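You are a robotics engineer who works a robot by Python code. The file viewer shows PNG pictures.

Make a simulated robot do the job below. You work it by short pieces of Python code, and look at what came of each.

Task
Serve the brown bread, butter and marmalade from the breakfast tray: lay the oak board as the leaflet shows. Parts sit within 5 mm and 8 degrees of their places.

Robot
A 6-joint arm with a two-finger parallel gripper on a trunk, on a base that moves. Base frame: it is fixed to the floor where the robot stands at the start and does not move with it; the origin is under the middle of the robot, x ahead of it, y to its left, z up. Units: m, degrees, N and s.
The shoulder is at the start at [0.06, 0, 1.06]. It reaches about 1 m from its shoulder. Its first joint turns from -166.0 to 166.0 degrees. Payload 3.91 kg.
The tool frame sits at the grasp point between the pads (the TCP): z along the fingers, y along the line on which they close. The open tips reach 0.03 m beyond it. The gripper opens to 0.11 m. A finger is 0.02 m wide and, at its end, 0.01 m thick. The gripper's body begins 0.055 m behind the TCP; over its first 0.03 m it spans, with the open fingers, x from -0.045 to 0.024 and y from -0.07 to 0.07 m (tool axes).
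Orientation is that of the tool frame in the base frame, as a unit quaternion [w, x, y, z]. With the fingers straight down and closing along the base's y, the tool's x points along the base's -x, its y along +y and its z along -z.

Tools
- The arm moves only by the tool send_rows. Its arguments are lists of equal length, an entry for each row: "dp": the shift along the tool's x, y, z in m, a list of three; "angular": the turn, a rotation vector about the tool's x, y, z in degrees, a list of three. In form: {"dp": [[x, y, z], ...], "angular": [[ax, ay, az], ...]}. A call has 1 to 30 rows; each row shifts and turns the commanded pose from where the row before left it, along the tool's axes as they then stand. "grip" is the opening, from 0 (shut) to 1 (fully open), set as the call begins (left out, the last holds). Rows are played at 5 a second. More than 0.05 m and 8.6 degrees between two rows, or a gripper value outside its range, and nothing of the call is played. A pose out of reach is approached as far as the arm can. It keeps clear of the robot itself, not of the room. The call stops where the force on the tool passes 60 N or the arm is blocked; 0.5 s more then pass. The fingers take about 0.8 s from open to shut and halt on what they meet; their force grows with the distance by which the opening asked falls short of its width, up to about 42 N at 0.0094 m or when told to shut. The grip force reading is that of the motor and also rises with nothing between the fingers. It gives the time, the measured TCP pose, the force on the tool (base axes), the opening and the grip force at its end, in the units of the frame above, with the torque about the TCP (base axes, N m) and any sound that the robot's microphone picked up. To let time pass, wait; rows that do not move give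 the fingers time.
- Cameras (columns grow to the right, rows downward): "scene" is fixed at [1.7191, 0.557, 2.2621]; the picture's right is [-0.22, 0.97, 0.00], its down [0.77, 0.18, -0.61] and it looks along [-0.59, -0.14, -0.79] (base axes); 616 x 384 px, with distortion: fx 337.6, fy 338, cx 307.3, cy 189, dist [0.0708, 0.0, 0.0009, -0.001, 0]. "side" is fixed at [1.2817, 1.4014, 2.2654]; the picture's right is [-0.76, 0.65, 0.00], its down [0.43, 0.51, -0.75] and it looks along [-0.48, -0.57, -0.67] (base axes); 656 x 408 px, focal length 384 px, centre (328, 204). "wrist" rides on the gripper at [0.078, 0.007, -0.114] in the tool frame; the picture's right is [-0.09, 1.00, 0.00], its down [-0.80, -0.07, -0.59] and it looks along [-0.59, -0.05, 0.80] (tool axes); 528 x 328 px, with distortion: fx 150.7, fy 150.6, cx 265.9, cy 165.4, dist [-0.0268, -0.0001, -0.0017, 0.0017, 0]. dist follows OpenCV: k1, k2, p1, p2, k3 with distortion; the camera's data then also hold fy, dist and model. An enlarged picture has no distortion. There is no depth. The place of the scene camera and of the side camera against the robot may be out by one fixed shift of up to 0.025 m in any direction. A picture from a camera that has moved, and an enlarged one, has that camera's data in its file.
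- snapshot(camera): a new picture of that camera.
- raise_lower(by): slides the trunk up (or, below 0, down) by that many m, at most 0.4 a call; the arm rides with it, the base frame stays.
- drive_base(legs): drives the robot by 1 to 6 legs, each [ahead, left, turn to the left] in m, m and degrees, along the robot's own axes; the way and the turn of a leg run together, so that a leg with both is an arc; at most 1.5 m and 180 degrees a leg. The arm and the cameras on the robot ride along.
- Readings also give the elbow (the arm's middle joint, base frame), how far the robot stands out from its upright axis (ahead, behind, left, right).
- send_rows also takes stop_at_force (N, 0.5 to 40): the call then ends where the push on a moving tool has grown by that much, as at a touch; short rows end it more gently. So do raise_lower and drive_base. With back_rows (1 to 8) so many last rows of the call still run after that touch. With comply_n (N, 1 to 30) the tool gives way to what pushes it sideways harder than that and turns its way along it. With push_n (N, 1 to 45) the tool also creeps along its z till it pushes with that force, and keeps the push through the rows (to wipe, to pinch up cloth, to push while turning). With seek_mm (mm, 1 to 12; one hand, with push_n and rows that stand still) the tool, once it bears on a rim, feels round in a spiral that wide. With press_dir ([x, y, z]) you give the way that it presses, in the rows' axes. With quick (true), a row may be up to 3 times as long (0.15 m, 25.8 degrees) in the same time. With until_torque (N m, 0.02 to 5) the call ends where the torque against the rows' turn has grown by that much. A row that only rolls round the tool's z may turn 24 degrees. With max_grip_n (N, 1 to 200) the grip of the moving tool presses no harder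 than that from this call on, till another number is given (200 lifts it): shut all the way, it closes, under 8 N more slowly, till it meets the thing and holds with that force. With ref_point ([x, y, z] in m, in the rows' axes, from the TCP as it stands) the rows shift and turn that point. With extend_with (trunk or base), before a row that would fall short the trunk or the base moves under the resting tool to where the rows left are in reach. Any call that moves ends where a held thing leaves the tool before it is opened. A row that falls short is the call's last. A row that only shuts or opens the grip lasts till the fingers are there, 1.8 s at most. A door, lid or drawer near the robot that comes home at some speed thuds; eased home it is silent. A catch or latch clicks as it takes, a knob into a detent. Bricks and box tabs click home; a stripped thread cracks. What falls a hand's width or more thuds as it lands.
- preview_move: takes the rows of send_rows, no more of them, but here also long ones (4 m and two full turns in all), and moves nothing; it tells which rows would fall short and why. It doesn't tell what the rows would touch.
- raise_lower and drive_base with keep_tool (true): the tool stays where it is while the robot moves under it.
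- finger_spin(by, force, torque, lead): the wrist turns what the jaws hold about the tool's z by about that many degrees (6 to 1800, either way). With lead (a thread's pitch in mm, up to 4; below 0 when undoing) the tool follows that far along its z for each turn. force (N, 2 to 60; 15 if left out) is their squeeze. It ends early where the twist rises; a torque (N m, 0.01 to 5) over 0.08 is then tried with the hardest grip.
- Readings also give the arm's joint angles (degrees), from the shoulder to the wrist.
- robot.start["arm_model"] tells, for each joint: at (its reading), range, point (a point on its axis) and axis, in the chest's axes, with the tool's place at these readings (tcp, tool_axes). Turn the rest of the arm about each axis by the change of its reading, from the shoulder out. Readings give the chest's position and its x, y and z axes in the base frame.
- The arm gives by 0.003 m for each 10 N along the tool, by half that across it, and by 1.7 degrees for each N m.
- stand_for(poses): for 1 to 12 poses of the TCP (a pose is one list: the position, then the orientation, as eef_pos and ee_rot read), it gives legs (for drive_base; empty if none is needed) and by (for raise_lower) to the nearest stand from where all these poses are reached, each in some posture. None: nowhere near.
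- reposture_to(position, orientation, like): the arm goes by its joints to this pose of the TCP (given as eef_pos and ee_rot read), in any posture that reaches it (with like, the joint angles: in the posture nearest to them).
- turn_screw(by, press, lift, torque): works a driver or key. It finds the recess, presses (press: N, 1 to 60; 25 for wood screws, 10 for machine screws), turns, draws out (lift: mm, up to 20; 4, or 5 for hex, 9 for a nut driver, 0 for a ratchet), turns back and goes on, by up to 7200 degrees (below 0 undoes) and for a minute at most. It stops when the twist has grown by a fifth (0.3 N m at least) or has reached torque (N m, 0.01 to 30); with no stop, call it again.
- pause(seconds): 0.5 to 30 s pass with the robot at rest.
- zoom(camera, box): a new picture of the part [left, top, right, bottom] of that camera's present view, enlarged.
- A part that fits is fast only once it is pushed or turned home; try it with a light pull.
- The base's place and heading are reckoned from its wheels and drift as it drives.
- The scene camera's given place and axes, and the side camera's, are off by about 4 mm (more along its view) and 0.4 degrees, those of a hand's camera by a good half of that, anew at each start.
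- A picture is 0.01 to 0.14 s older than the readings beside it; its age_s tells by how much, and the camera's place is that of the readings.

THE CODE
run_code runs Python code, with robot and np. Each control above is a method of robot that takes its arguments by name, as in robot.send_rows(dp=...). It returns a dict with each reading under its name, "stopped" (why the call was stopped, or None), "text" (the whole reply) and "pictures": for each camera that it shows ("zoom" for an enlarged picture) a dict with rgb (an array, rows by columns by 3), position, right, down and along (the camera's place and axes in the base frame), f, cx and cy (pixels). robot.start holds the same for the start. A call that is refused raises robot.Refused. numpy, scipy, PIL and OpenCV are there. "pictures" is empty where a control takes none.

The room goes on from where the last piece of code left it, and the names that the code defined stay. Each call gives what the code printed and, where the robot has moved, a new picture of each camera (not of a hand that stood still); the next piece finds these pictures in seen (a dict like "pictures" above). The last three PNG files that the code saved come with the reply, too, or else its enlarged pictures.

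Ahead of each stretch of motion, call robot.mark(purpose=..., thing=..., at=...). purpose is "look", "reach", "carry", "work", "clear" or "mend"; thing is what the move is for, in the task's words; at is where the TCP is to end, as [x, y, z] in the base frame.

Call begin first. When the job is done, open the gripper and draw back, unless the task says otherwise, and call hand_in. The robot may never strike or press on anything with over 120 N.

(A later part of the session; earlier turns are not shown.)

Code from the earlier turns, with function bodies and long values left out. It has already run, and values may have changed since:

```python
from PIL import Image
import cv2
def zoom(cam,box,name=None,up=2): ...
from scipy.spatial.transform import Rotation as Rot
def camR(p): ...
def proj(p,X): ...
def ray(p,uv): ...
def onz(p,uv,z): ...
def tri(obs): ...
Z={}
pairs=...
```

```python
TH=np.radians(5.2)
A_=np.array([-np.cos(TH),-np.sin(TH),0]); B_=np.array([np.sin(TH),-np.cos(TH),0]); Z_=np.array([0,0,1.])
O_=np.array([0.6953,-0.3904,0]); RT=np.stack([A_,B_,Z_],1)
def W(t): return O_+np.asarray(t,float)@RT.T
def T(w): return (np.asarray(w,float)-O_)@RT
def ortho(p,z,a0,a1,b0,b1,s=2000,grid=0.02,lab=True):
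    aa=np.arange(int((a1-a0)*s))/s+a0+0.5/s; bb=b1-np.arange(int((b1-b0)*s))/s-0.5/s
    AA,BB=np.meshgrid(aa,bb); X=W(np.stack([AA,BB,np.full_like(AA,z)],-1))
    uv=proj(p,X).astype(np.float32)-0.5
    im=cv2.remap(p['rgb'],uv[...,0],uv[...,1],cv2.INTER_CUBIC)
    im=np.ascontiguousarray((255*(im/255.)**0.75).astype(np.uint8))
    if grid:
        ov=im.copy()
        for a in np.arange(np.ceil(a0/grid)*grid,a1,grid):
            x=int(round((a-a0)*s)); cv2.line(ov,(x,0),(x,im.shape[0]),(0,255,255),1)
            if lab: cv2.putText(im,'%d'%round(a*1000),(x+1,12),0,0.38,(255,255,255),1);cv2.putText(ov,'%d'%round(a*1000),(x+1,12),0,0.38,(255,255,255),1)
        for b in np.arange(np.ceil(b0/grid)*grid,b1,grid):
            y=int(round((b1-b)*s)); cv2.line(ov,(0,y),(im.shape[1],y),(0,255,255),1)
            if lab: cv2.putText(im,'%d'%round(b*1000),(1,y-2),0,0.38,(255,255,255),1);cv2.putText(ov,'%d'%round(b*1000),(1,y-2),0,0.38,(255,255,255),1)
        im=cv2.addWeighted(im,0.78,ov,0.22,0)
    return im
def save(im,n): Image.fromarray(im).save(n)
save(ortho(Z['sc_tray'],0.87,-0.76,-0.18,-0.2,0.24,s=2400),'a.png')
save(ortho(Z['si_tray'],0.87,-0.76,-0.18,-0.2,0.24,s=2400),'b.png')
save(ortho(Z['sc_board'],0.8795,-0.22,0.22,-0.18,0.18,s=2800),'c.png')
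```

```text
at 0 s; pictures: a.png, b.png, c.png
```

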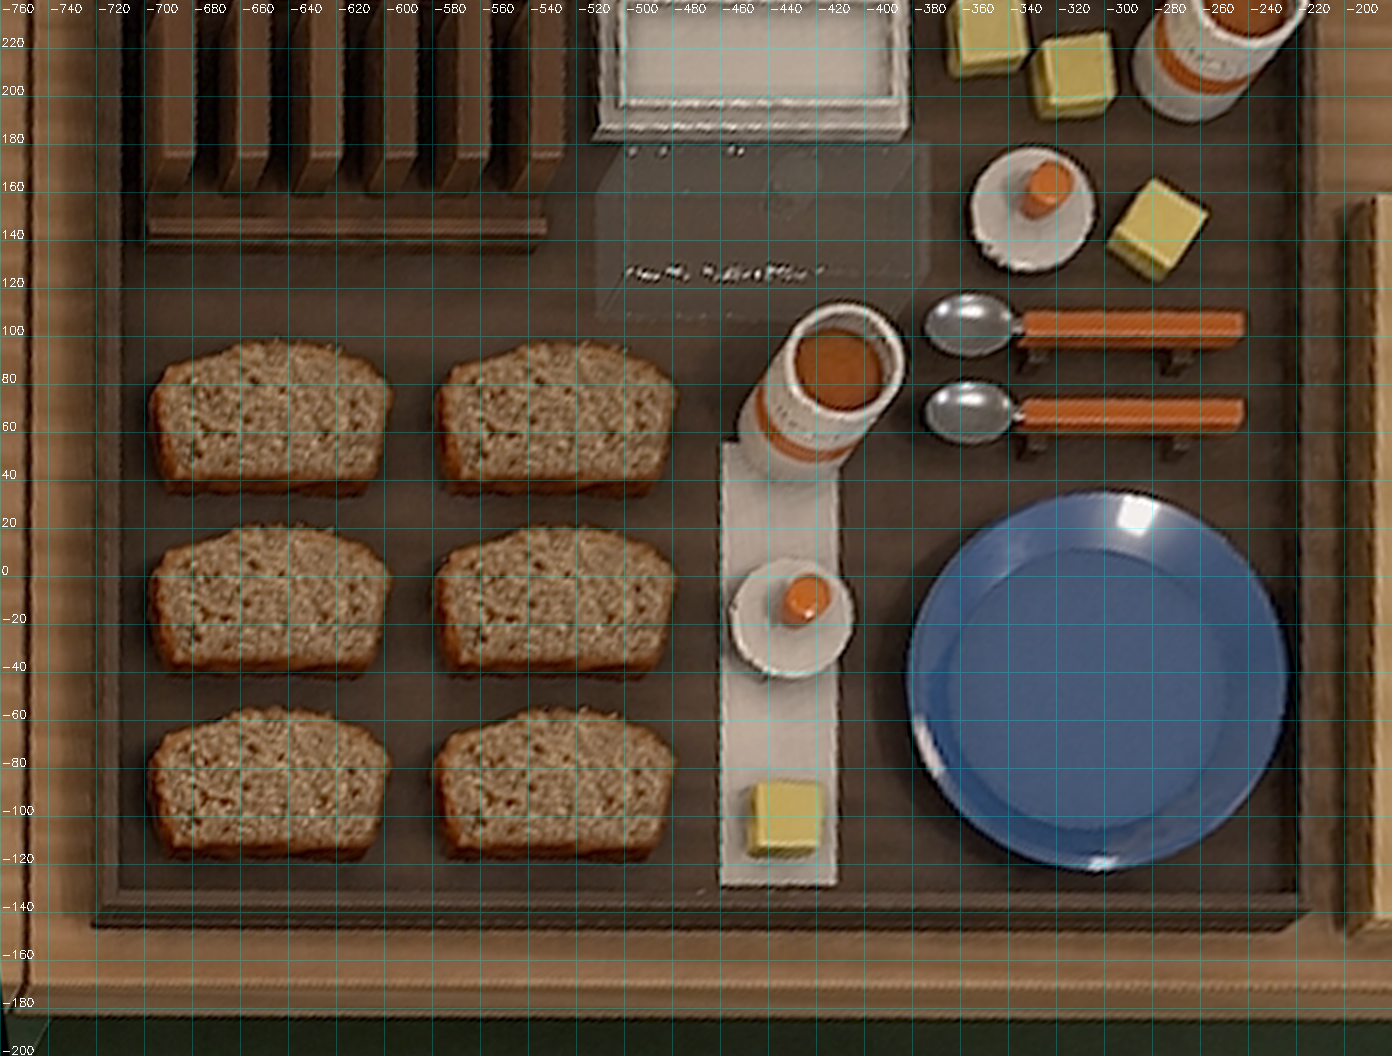

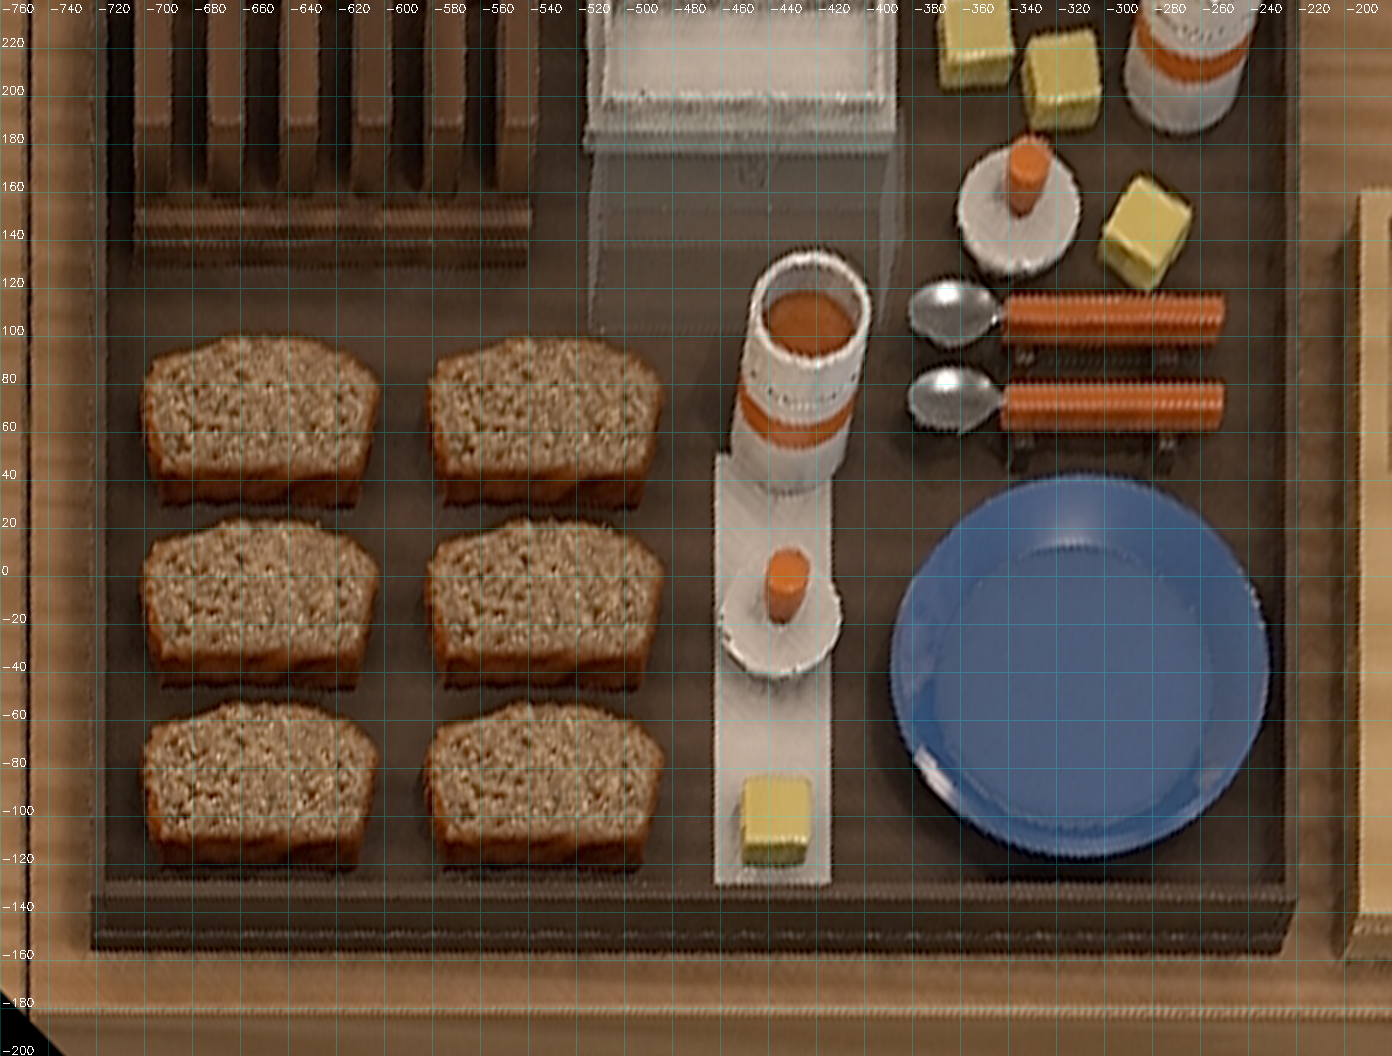

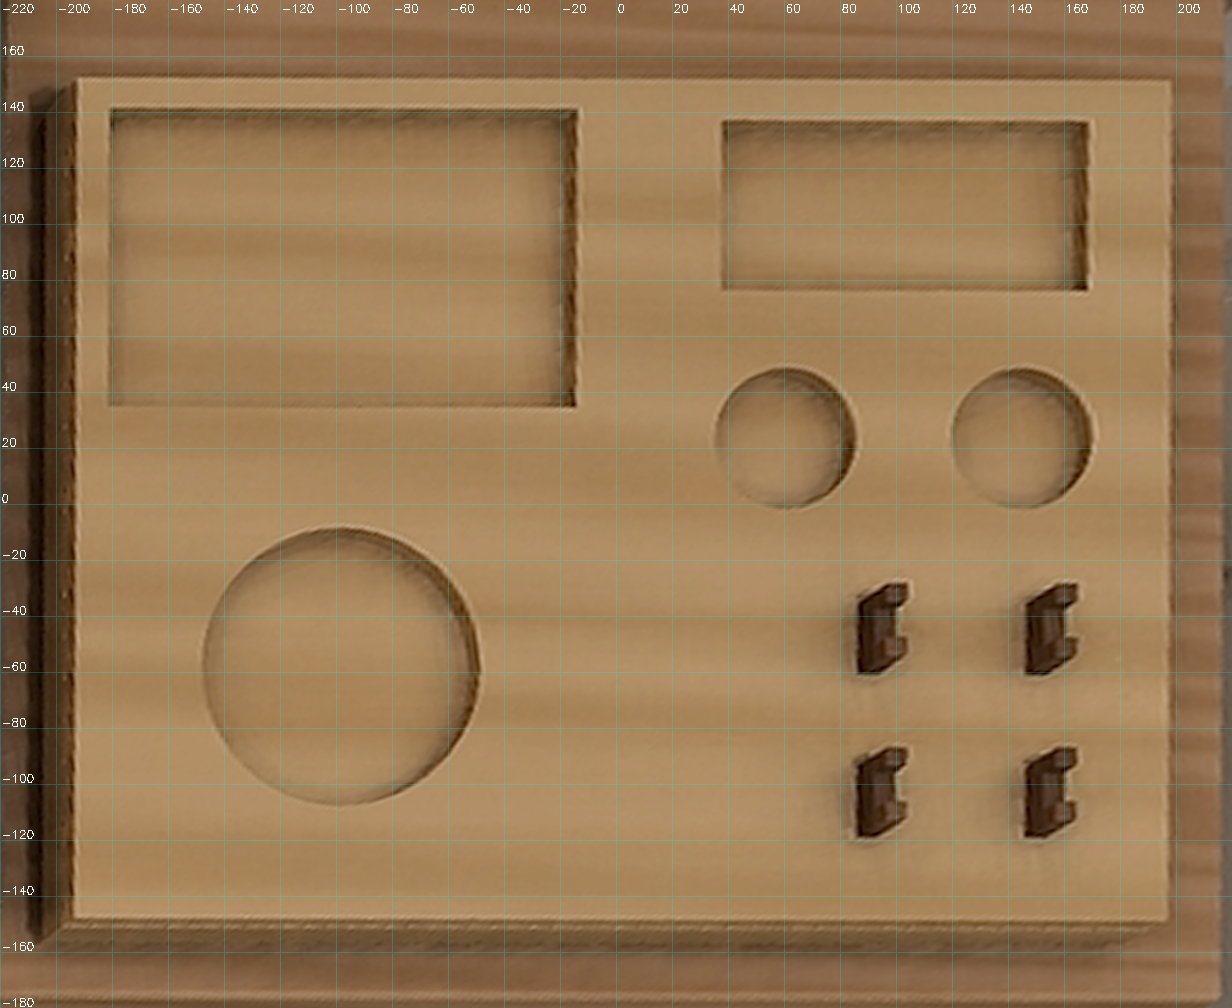

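```python
Z['si_leaf']=zoom('side',[100,105,205,190]); Z['sc_leaf']=zoom('scene',[30,100,145,210])
LC={}
for k,(a,b) in {'TL':((105,156),(135,244)),'TR':((431,26),(301,24)),'BR':((545,240),(471,160)),'BL':((238,386),(349,371))}.items():
    X,res=tri([(Z['si_leaf'],a),(Z['sc_leaf'],b)]); LC[k]=X; print(k,T(X).round(4),np.round(res,4))
def leafrect(p,quad,u0,u1,v0,v1,Wd=1300):
    # quad: pixel corners TL,TR,BR,BL in p
    asp=np.linalg.norm(LC['TL']-LC['BL'])/np.linalg.norm(LC['TL']-LC['TR'])
    s=Wd/(u1-u0)
    dst=np.float32([[(0-u0)*s,(0-v0)*s*asp],[(1-u0)*s,(0-v0)*s*asp],[(1-u0)*s,(1-v0)*s*asp],[(0-u0)*s,(1-v0)*s*asp]])
    H=cv2.getPerspectiveTransform(np.float32(quad),dst)
    im=cv2.warpPerspective(p['rgb'],H,(Wd,int((v1-v0)*s*asp)),flags=cv2.INTER_CUBIC)
    return (255*(im/255.)**0.65).astype(np.uint8)
Q=np.array([LC[k] for k in ['TL','TR','BR','BL']])
p1=zoom('side',[140,112,200,170]); p2=zoom('scene',[80,125,140,185]); p3=zoom('wrist',[70,150,140,215])
save(leafrect(p1,proj(p1,Q),0.38,1,0.6,1),'a.png')
save(leafrect(p2,proj(p2,Q),0.38,1,0.6,1),'b.png')
save(leafrect(p3,proj(p3,Q),0.38,1.05,0.55,1.1),'c.png')
```

```text
TL [-0.2954  0.4233  1.1249] [0.0013 0.0013]
TR [0.121  0.4309 1.1289] [0.0023 0.0023]
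BR [0.1286 0.2847 0.8659] [0.0007 0.0007]
BL [-0.2967  0.2643  0.8779] [0.0033 0.0033]
at 0 s; pictures: a.png, b.png, c.png
```

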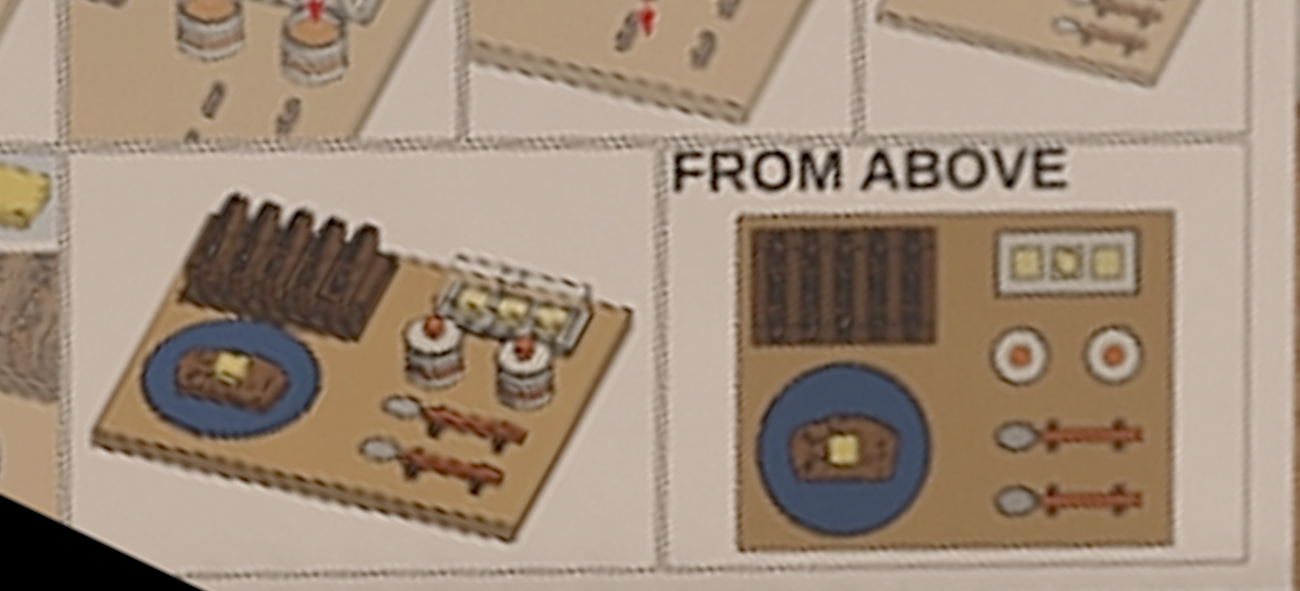

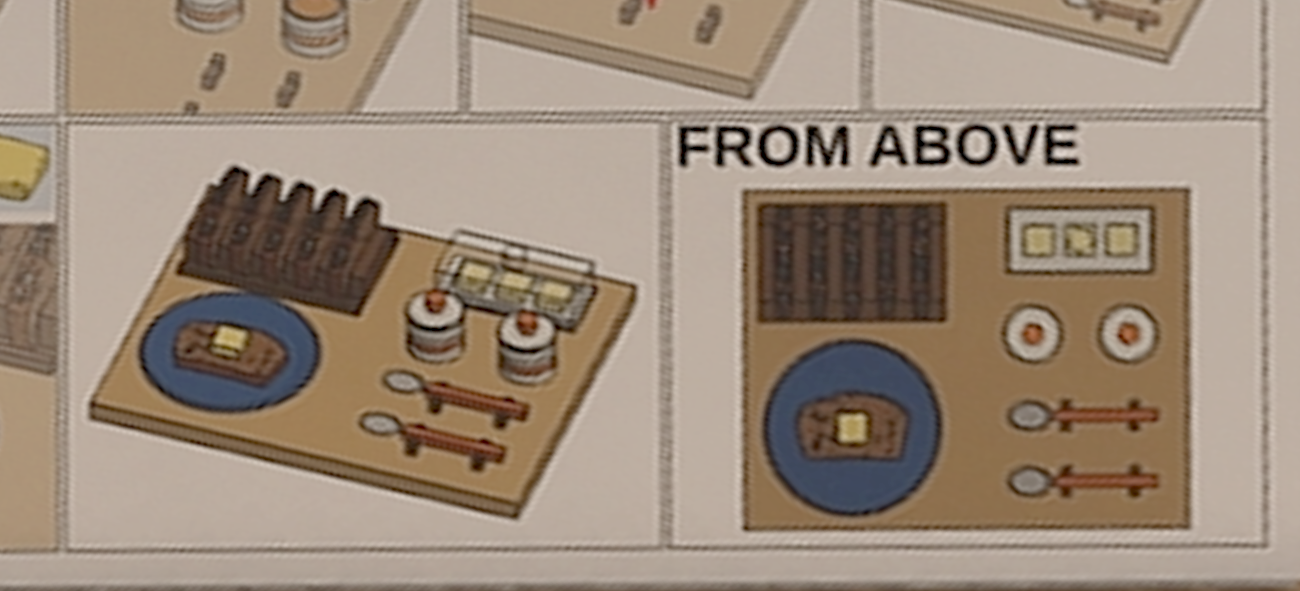

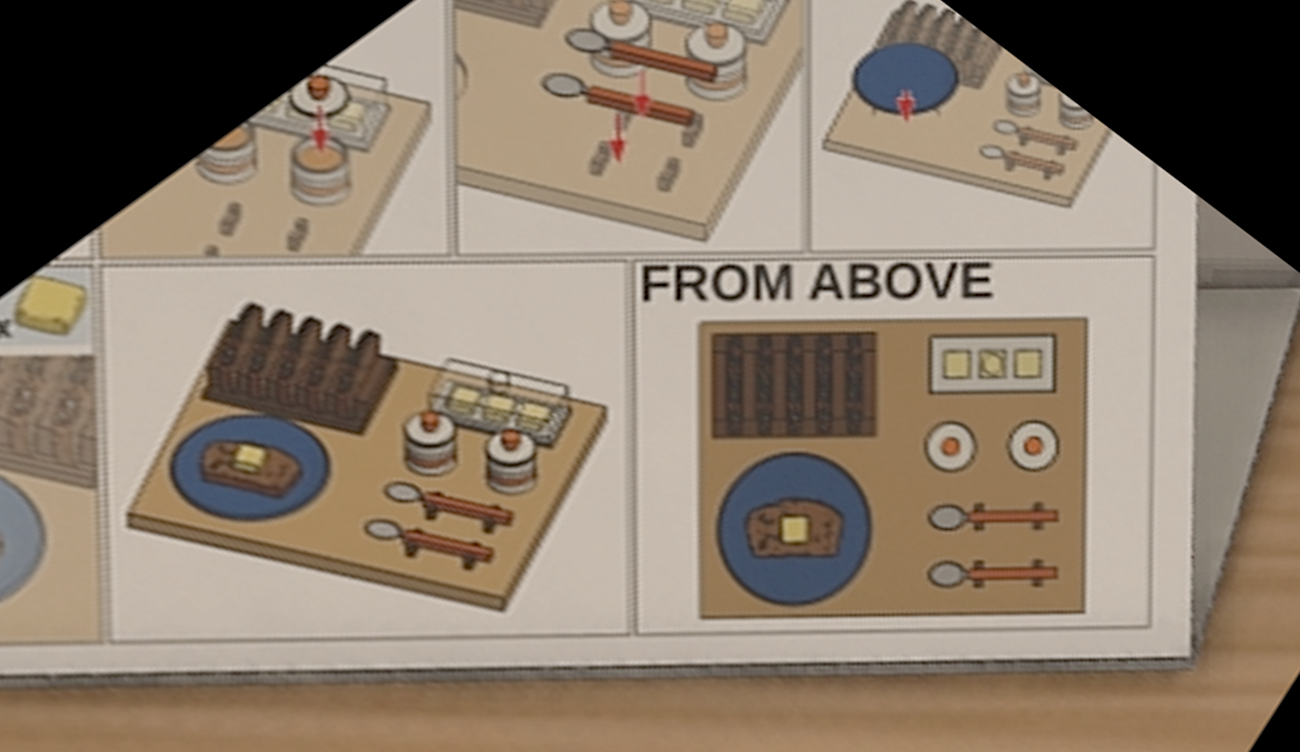

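```python
Z['si_hand0']=zoom('side',[245,90,315,165],'a.png')
Z['sc_hand0']=zoom('scene',[230,40,300,105],'b.png')
Z['w_fing0']=zoom('wrist',[150,110,400,230],'c.png')
```

```text
at 0 s; pictures: a.png, b.png, c.png
```

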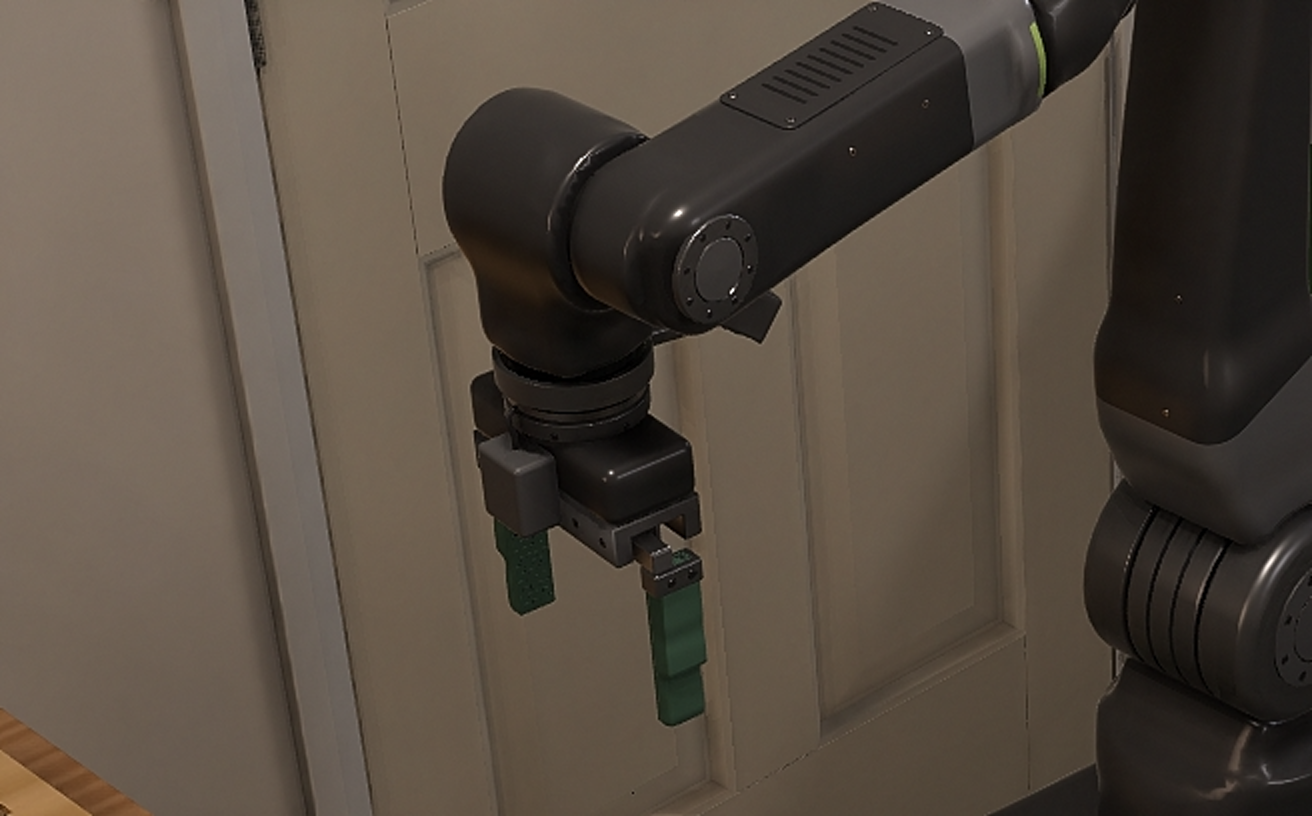

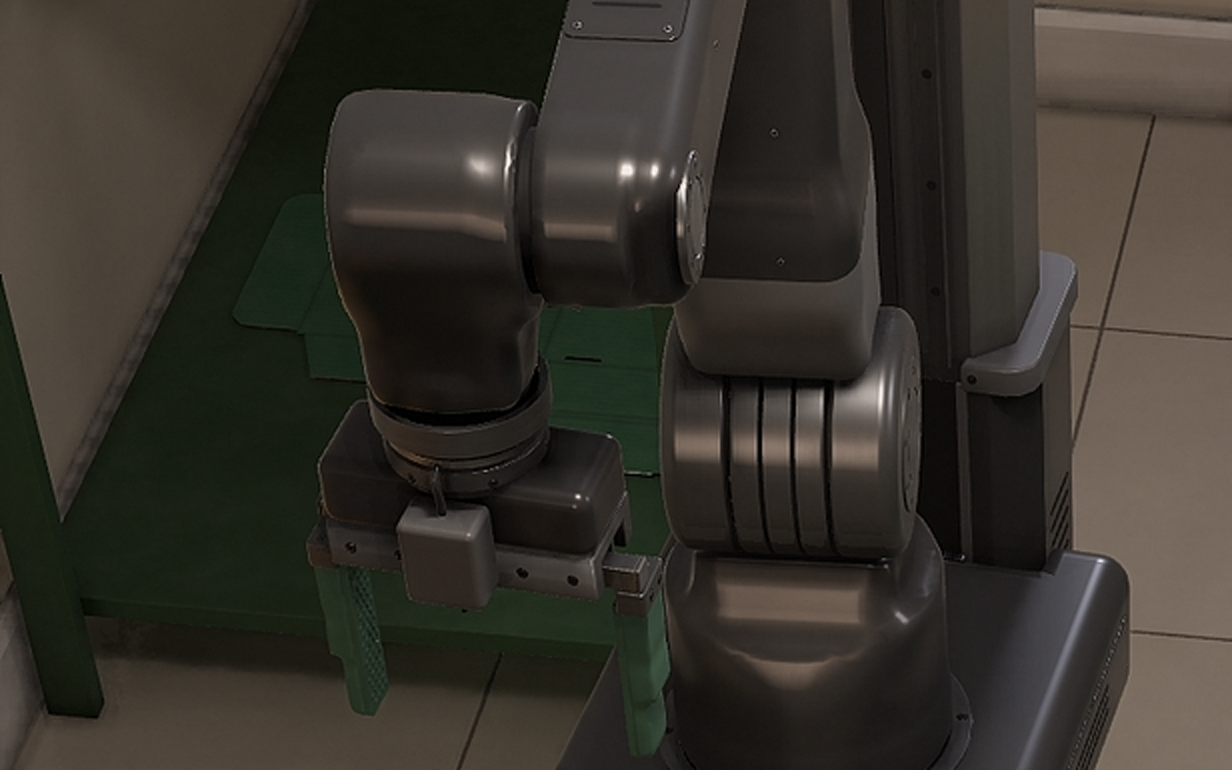

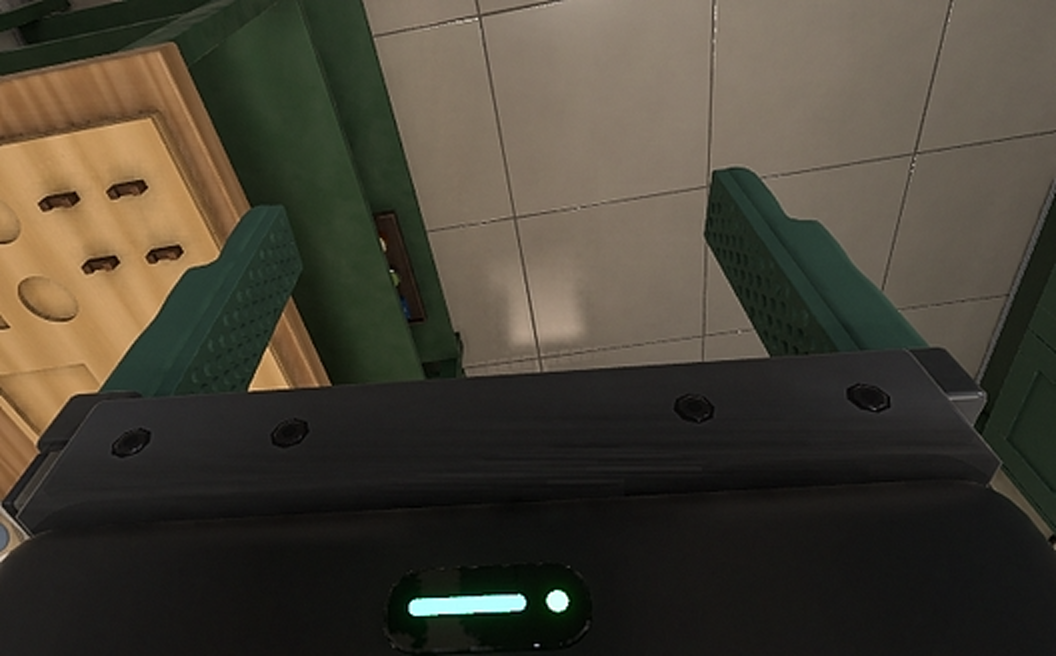

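```python
p1=zoom('side',[115,120,160,180]); p2=zoom('scene',[45,110,110,175]); p3=zoom('wrist',[40,200,120,260])
save(leafrect(p1,proj(p1,Q),0.2,0.8,0.1,0.45),'a.png')
save(leafrect(p2,proj(p2,Q),0.2,0.8,0.1,0.45),'b.png')
save(leafrect(p3,proj(p3,Q),0.2,0.8,0.1,0.45),'c.png')
```

```text
at 0 s; pictures: a.png, b.png, c.png
```

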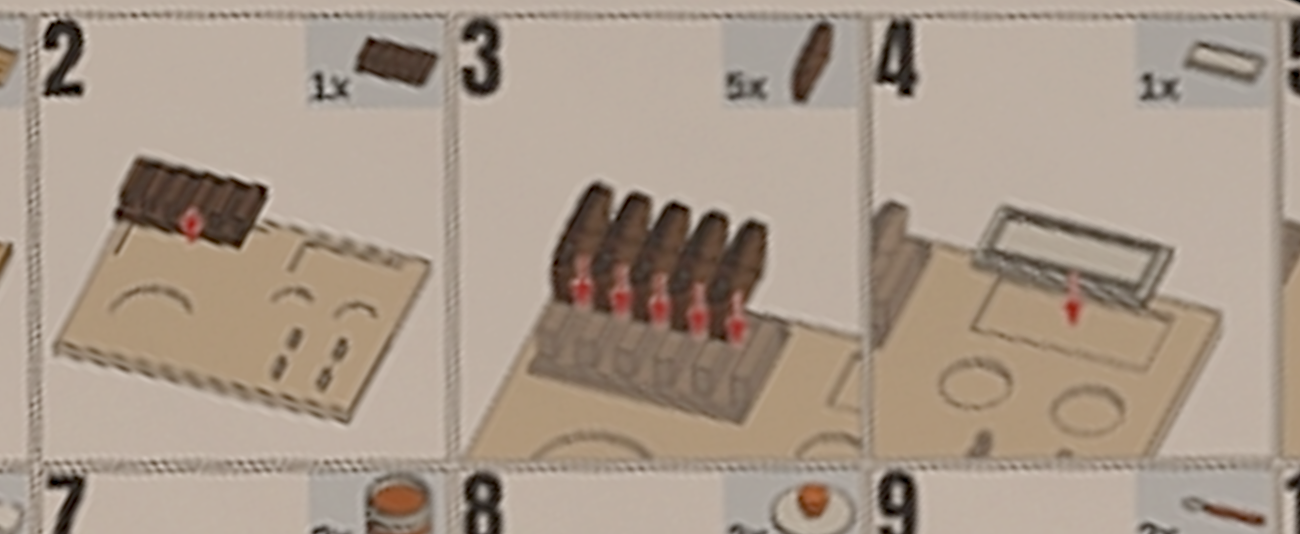

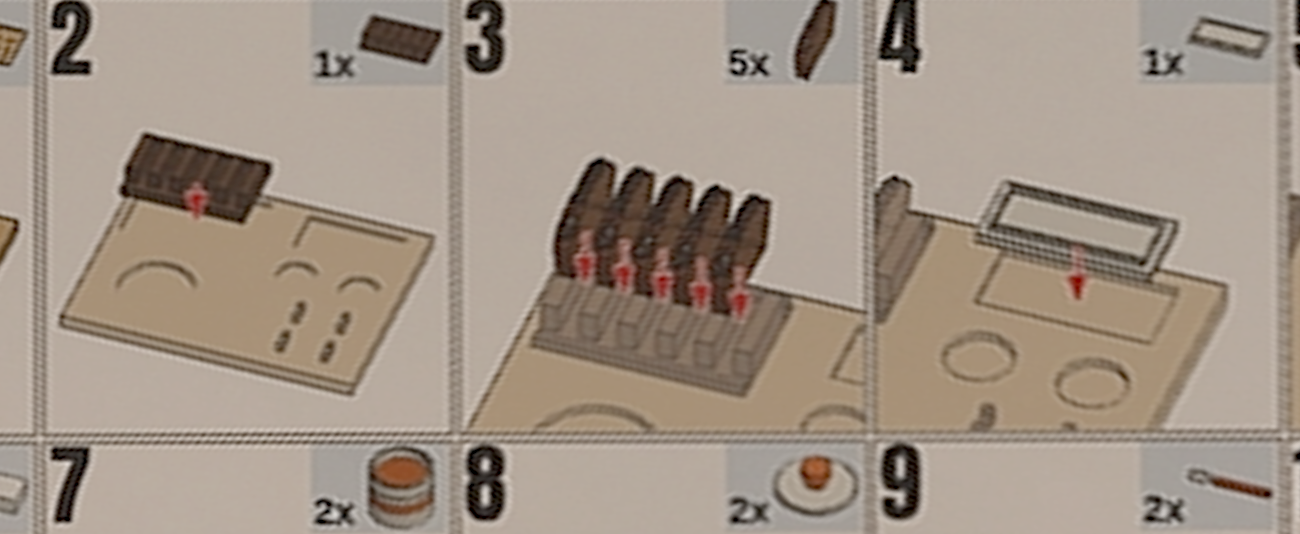

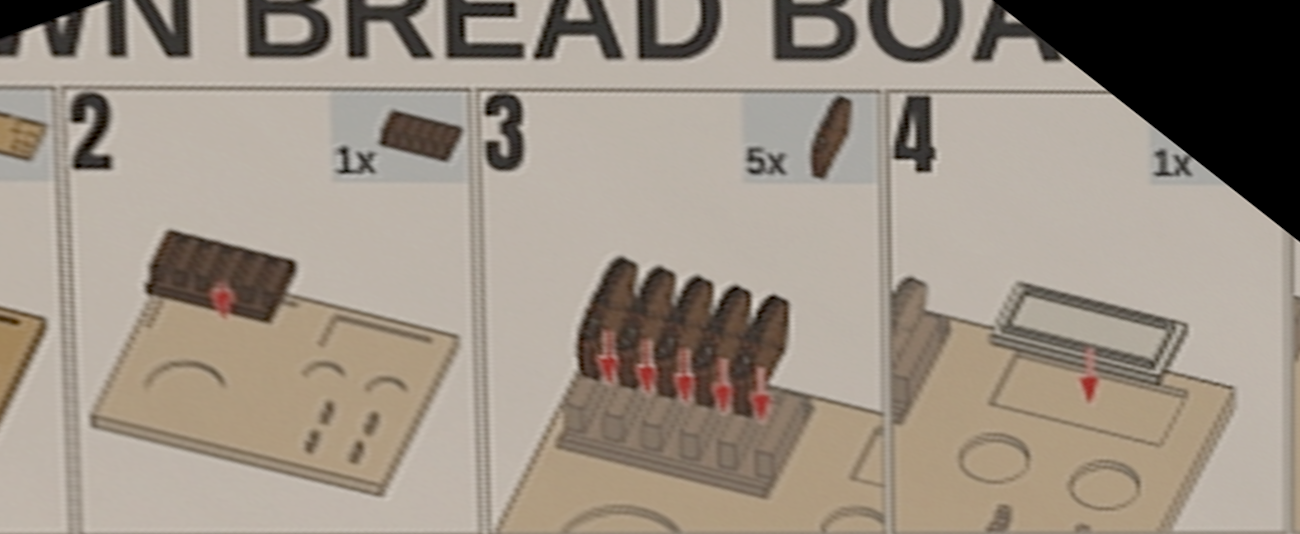

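```python
def q2R(q): return Rot.from_quat([q[1],q[2],q[3],q[0]]).as_matrix()
def R2q(R):
    q=Rot.from_matrix(R).as_quat(); return [q[3],q[0],q[1],q[2]]
st=robot.start; P0=np.array(st['eef_pos']); R0=q2R(st['ee_rot'])
print(st['eef_pos'],st['ee_rot'])
w=st['pictures']['wrist']
print('cam in tool',(w['position']-P0)@R0, camR(w)@R0)
Z['wfL']=zoom('wrist',[170,130,240,190]); Z['wfR']=zoom('wrist',[300,120,380,185])
def onplane(p,uv,o,n):
    d=ray(p,uv); c=np.asarray(p['position'])
    return c+d*(((o-c)@n)/(d@n))[...,None]
def toolortho(p,P,R,axis,val,r1,r2,s=10000,grid=0.005):
    # plane tool[axis]=val ; horizontal = first other axis, vertical(down) = second
    ax=[i for i in range(3) if i!=axis]
    u=np.arange(int((r1[1]-r1[0])*s))/s+r1[0]; v=np.arange(int((r2[1]-r2[0])*s))/s+r2[0]
    U,V=np.meshgrid(u,v); X=np.zeros(U.shape+(3,)); X[...,axis]=val; X[...,ax[0]]=U; X[...,ax[1]]=V
    uv=proj(p,P+X@R.T).astype(np.float32)-0.5
    im=cv2.remap(p['rgb'],uv[...,0],uv[...,1],cv2.INTER_CUBIC); im=np.ascontiguousarray((255*(im/255.)**0.6).astype(np.uint8))
    ov=im.copy()
    for a in np.arange(np.ceil(r1[0]/grid)*grid,r1[1],grid):
        x=int(round((a-r1[0])*s)); cv2.line(ov,(x,0),(x,im.shape[0]),(255,255,0),1)
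        for I in (im,ov): cv2.putText(I,'%d'%round(a*1000),(x+1,12),0,0.38,(255,255,255),1)
    for b in np.arange(np.ceil(r2[0]/grid)*grid,r2[1],grid):
        y=int(round((b-r2[0])*s)); cv2.line(ov,(0,y),(im.shape[1],y),(255,255,0),1)
        for I in (im,ov): cv2.putText(I,'%d'%round(b*1000),(1,y-2),0,0.38,(255,255,255),1)
    return cv2.addWeighted(im,0.75,ov,0.25,0)
a=toolortho(Z['wfL'],P0,R0,0,0.01,(-0.085,-0.04),(-0.04,0.045)); b=toolortho(Z['wfR'],P0,R0,0,0.01,(0.04,0.085),(-0.04,0.045))
save(np.hstack([a,b[:a.shape[0]]]),'a.png')
a=toolortho(Z['wfL'],P0,R0,1,-0.055,(-0.022,0.022),(-0.04,0.045)); b=toolortho(Z['wfR'],P0,R0,1,0.055,(-0.022,0.022),(-0.04,0.045))
save(np.hstack([a,b]),'b.png')
def draw(p,segs,name,up=2,col=(0,255,255),gam=0.75,crop=None):
    im=cv2.resize(p['rgb'],None,fx=up,fy=up,interpolation=cv2.INTER_CUBIC); im=np.ascontiguousarray((255*(im/255.)**gam).astype(np.uint8))
    for sg in segs:
        uv=proj(p,np.asarray(sg))*up-0.5
        cv2.polylines(im,[np.round(uv*16).astype(np.int32)],False,col,1,cv2.LINE_AA,4)
    if crop: im=im[crop[1]:crop[3],crop[0]:crop[2]]
    if name: save(im,name)
    return im
def boxsegs(lo,hi,f=lambda x:x):
    c=[np.array([x,y,z]) for x in (lo[0],hi[0]) for y in (lo[1],hi[1]) for z in (lo[2],hi[2])]
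    return [f(np.array([c[i],c[j]])) for i in range(8) for j in range(i+1,8) if bin(i^j).count('1')==1]
def fingersegs(P,R,gap):
    f=lambda x:P+x@R.T
    return boxsegs([-.01,gap/2,0],[.01,gap/2+.01,.03],f)+boxsegs([-.01,-gap/2-.01,0],[.01,-gap/2,.03],f)
a=draw(Z['si_hand0'],fingersegs(P0,R0,0.11),None,3,crop=(600,600,1200,1150)); b=draw(Z['sc_hand0'],fingersegs(P0,R0,0.11),None,3,crop=(400,600,1100,1150))
save(np.hstack([a,b]),'c.png')
```

```text
[0.4376, -0.0073, 1.2019] [0.0, 0.001, 1.0, 0.0]
cam in tool [ 0.07711385  0.00684579 -0.1116    ] [[-8.81893073e-02  9.96103565e-01 -5.77332453e-04]
 [-8.00618550e-01 -7.12269966e-02 -5.94925754e-01]
 [-5.92648786e-01 -5.20038670e-02  8.03780452e-01]]
at 0 s; pictures: a.png, b.png, c.png
```

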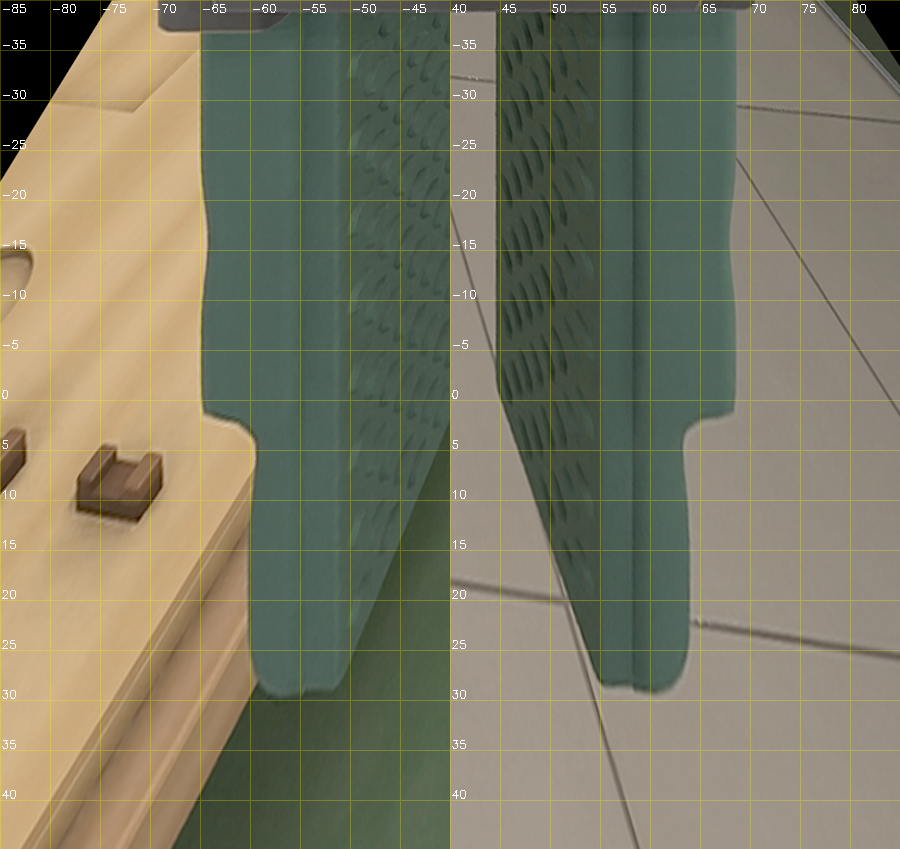

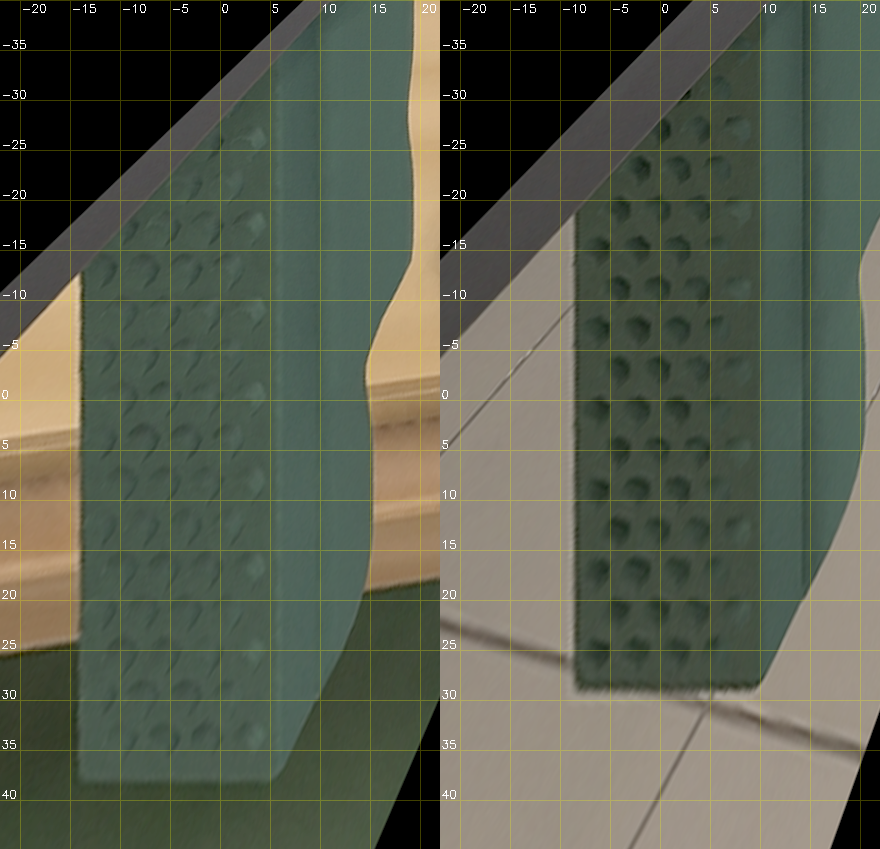

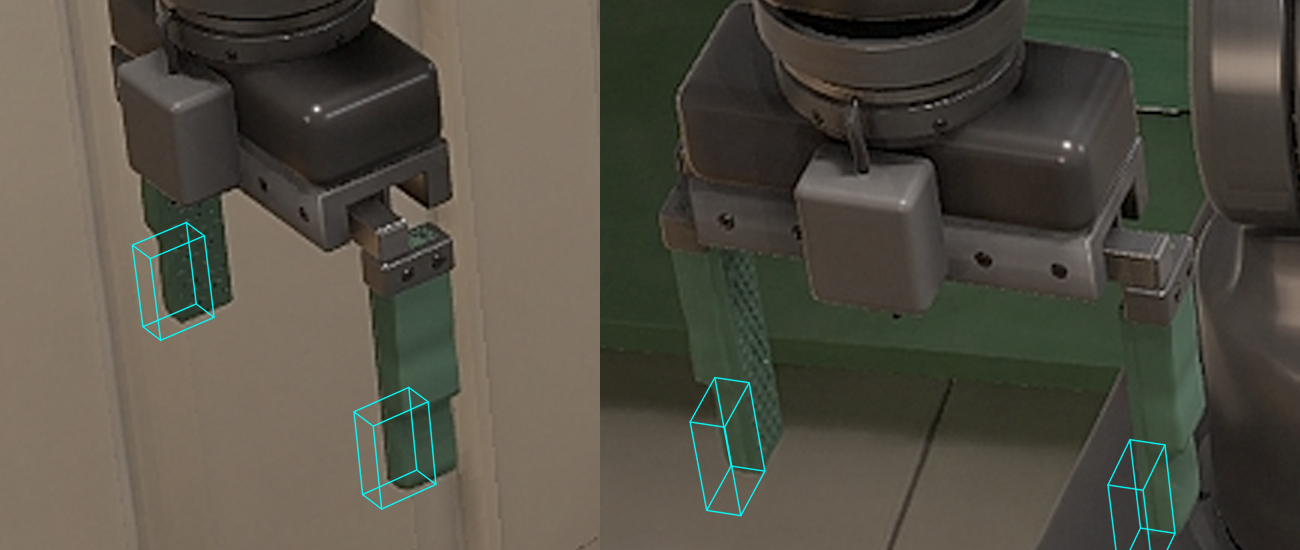

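```python
from scipy.ndimage import map_coordinates, gaussian_filter
def gray(p):
    if '_g' not in p: p['_g']=gaussian_filter(p['rgb'].astype(float)@[.3,.55,.15],0.6)
    return p['_g']
def edgeline(p,u0,u1,rng=2.5,n=30,trim=0.08,sign=0):
    g=gray(p); u0=np.array(u0,float);u1=np.array(u1,float)
    d=(u1-u0)/np.linalg.norm(u1-u0); nn=np.array([-d[1],d[0]])
    ts=np.linspace(trim,1-trim,n); ss=np.arange(-rng,rng+.01,0.1)
    L=np.linalg.norm(u1-u0)
    pts=u0+ts[:,None]*(u1-u0)
    prof=0
    for k in (-1,0,1):
        S=pts[:,None,:]+ss[None,:,None]*nn+k*d*min(1.5,L/n/2)
        prof=prof+map_coordinates(g,[S[...,1]-.5,S[...,0]-.5],order=3,mode='nearest')
    gr=np.gradient(prof,axis=1)
    if sign==0:
        m=gr.mean(0); sign=np.sign(m[np.argmax(abs(m))])
    off=ss[np.argmax(gr*sign,1)]
    wt=np.ones(n)
    for _ in range(8):
        c=np.polyfit(ts,off,1,w=wt); r=off-np.polyval(c,ts); wt=1/np.sqrt(1+(r/0.3)**2)
    return u0+nn*c[1], u1+nn*(c[0]+c[1]), np.median(abs(r))
def isect(l1,l2):
    h=lambda l:np.cross(np.append(l[0],1),np.append(l[1],1))
    x=np.cross(h(l1),h(l2)); return x[:2]/x[2]
def quadref(p,q,rng=2.0):
    q=np.array(q,float); ls=[edgeline(p,q[i],q[(i+1)%4],rng) for i in range(4)]
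    return np.array([isect(ls[i-1],ls[i]) for i in range(4)]),[round(l[2],2) for l in ls]
for nm,keys in (('b',['bBL','bFL','bFR','bBR']),('r',['rBL','rFL','rFR','rBR']),('d',['dBL','dFL','dFR','dBR'])):
    for i,z in enumerate(['sc_board','si_board']):
        q=np.array([pairs[k][i] for k in keys])/2+0.25
        q2,e=quadref(Z[z],q,1.5); print(nm,z,((q2-q)).round(1).tolist(),e)
# closer views of finger tips
def view(p,c,half,name=None,up=8,gam=0.65,marks=[]):
    x0=int(c[0]-half);y0=int(c[1]-half)
    M=np.float32([[up,0,-x0*up+(up-1)/2],[0,up,-y0*up+(up-1)/2]])
    im=cv2.warpAffine(p['rgb'],M,(2*half*up,2*half*up),flags=cv2.INTER_CUBIC); im=np.ascontiguousarray((255*(im/255.)**gam).astype(np.uint8))
    for m in marks:
        x,y=(np.array(m)-[x0,y0])*up-0.5; cv2.drawMarker(im,(int(round(x)),int(round(y))),(0,255,255),cv2.MARKER_CROSS,9,1)
    return im,(x0,y0)
save(np.hstack([cv2.resize((255*(Z[k]['rgb']/255.)**0.6).astype(np.uint8)[:,60:400],None,fx=2,fy=2,interpolation=cv2.INTER_CUBIC) for k in ('wfL','wfR')]),'a.png')
```

```text
b sc_board [[-0.8, -0.7], [-2.0, -0.7], [0.2, 0.2], [-0.0, -1.1]] [np.float64(0.08), np.float64(0.06), np.float64(0.08), np.float64(0.03)]
b si_board [[-0.8, -1.1], [-1.2, -0.6], [-0.3, -0.1], [-0.6, -0.8]] [np.float64(0.06), np.float64(0.03), np.float64(0.03), np.float64(0.05)]
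r sc_board [[-0.9, -0.1], [-0.4, 0.6], [-0.2, -0.1], [-0.6, -0.0]] [np.float64(0.07), np.float64(0.08), np.float64(0.09), np.float64(0.02)]
r si_board [[-0.4, -0.3], [-1.7, 0.2], [-0.2, 0.0], [-0.6, -0.3]] [np.float64(0.06), np.float64(0.03), np.float64(0.05), np.float64(0.02)]
d sc_board [[-0.8, 0.1], [-0.4, 0.2], [-0.0, 0.0], [-0.3, -0.1]] [np.float64(0.07), np.float64(0.03), np.float64(0.11), np.float64(0.03)]
d si_board [[-0.7, -0.3], [-1.0, 0.7], [-0.0, -0.1], [-0.3, -0.2]] [np.float64(0.05), np.float64(0.04), np.float64(0.05), np.float64(0.05)]
at 0 s; pictures: a.png
```

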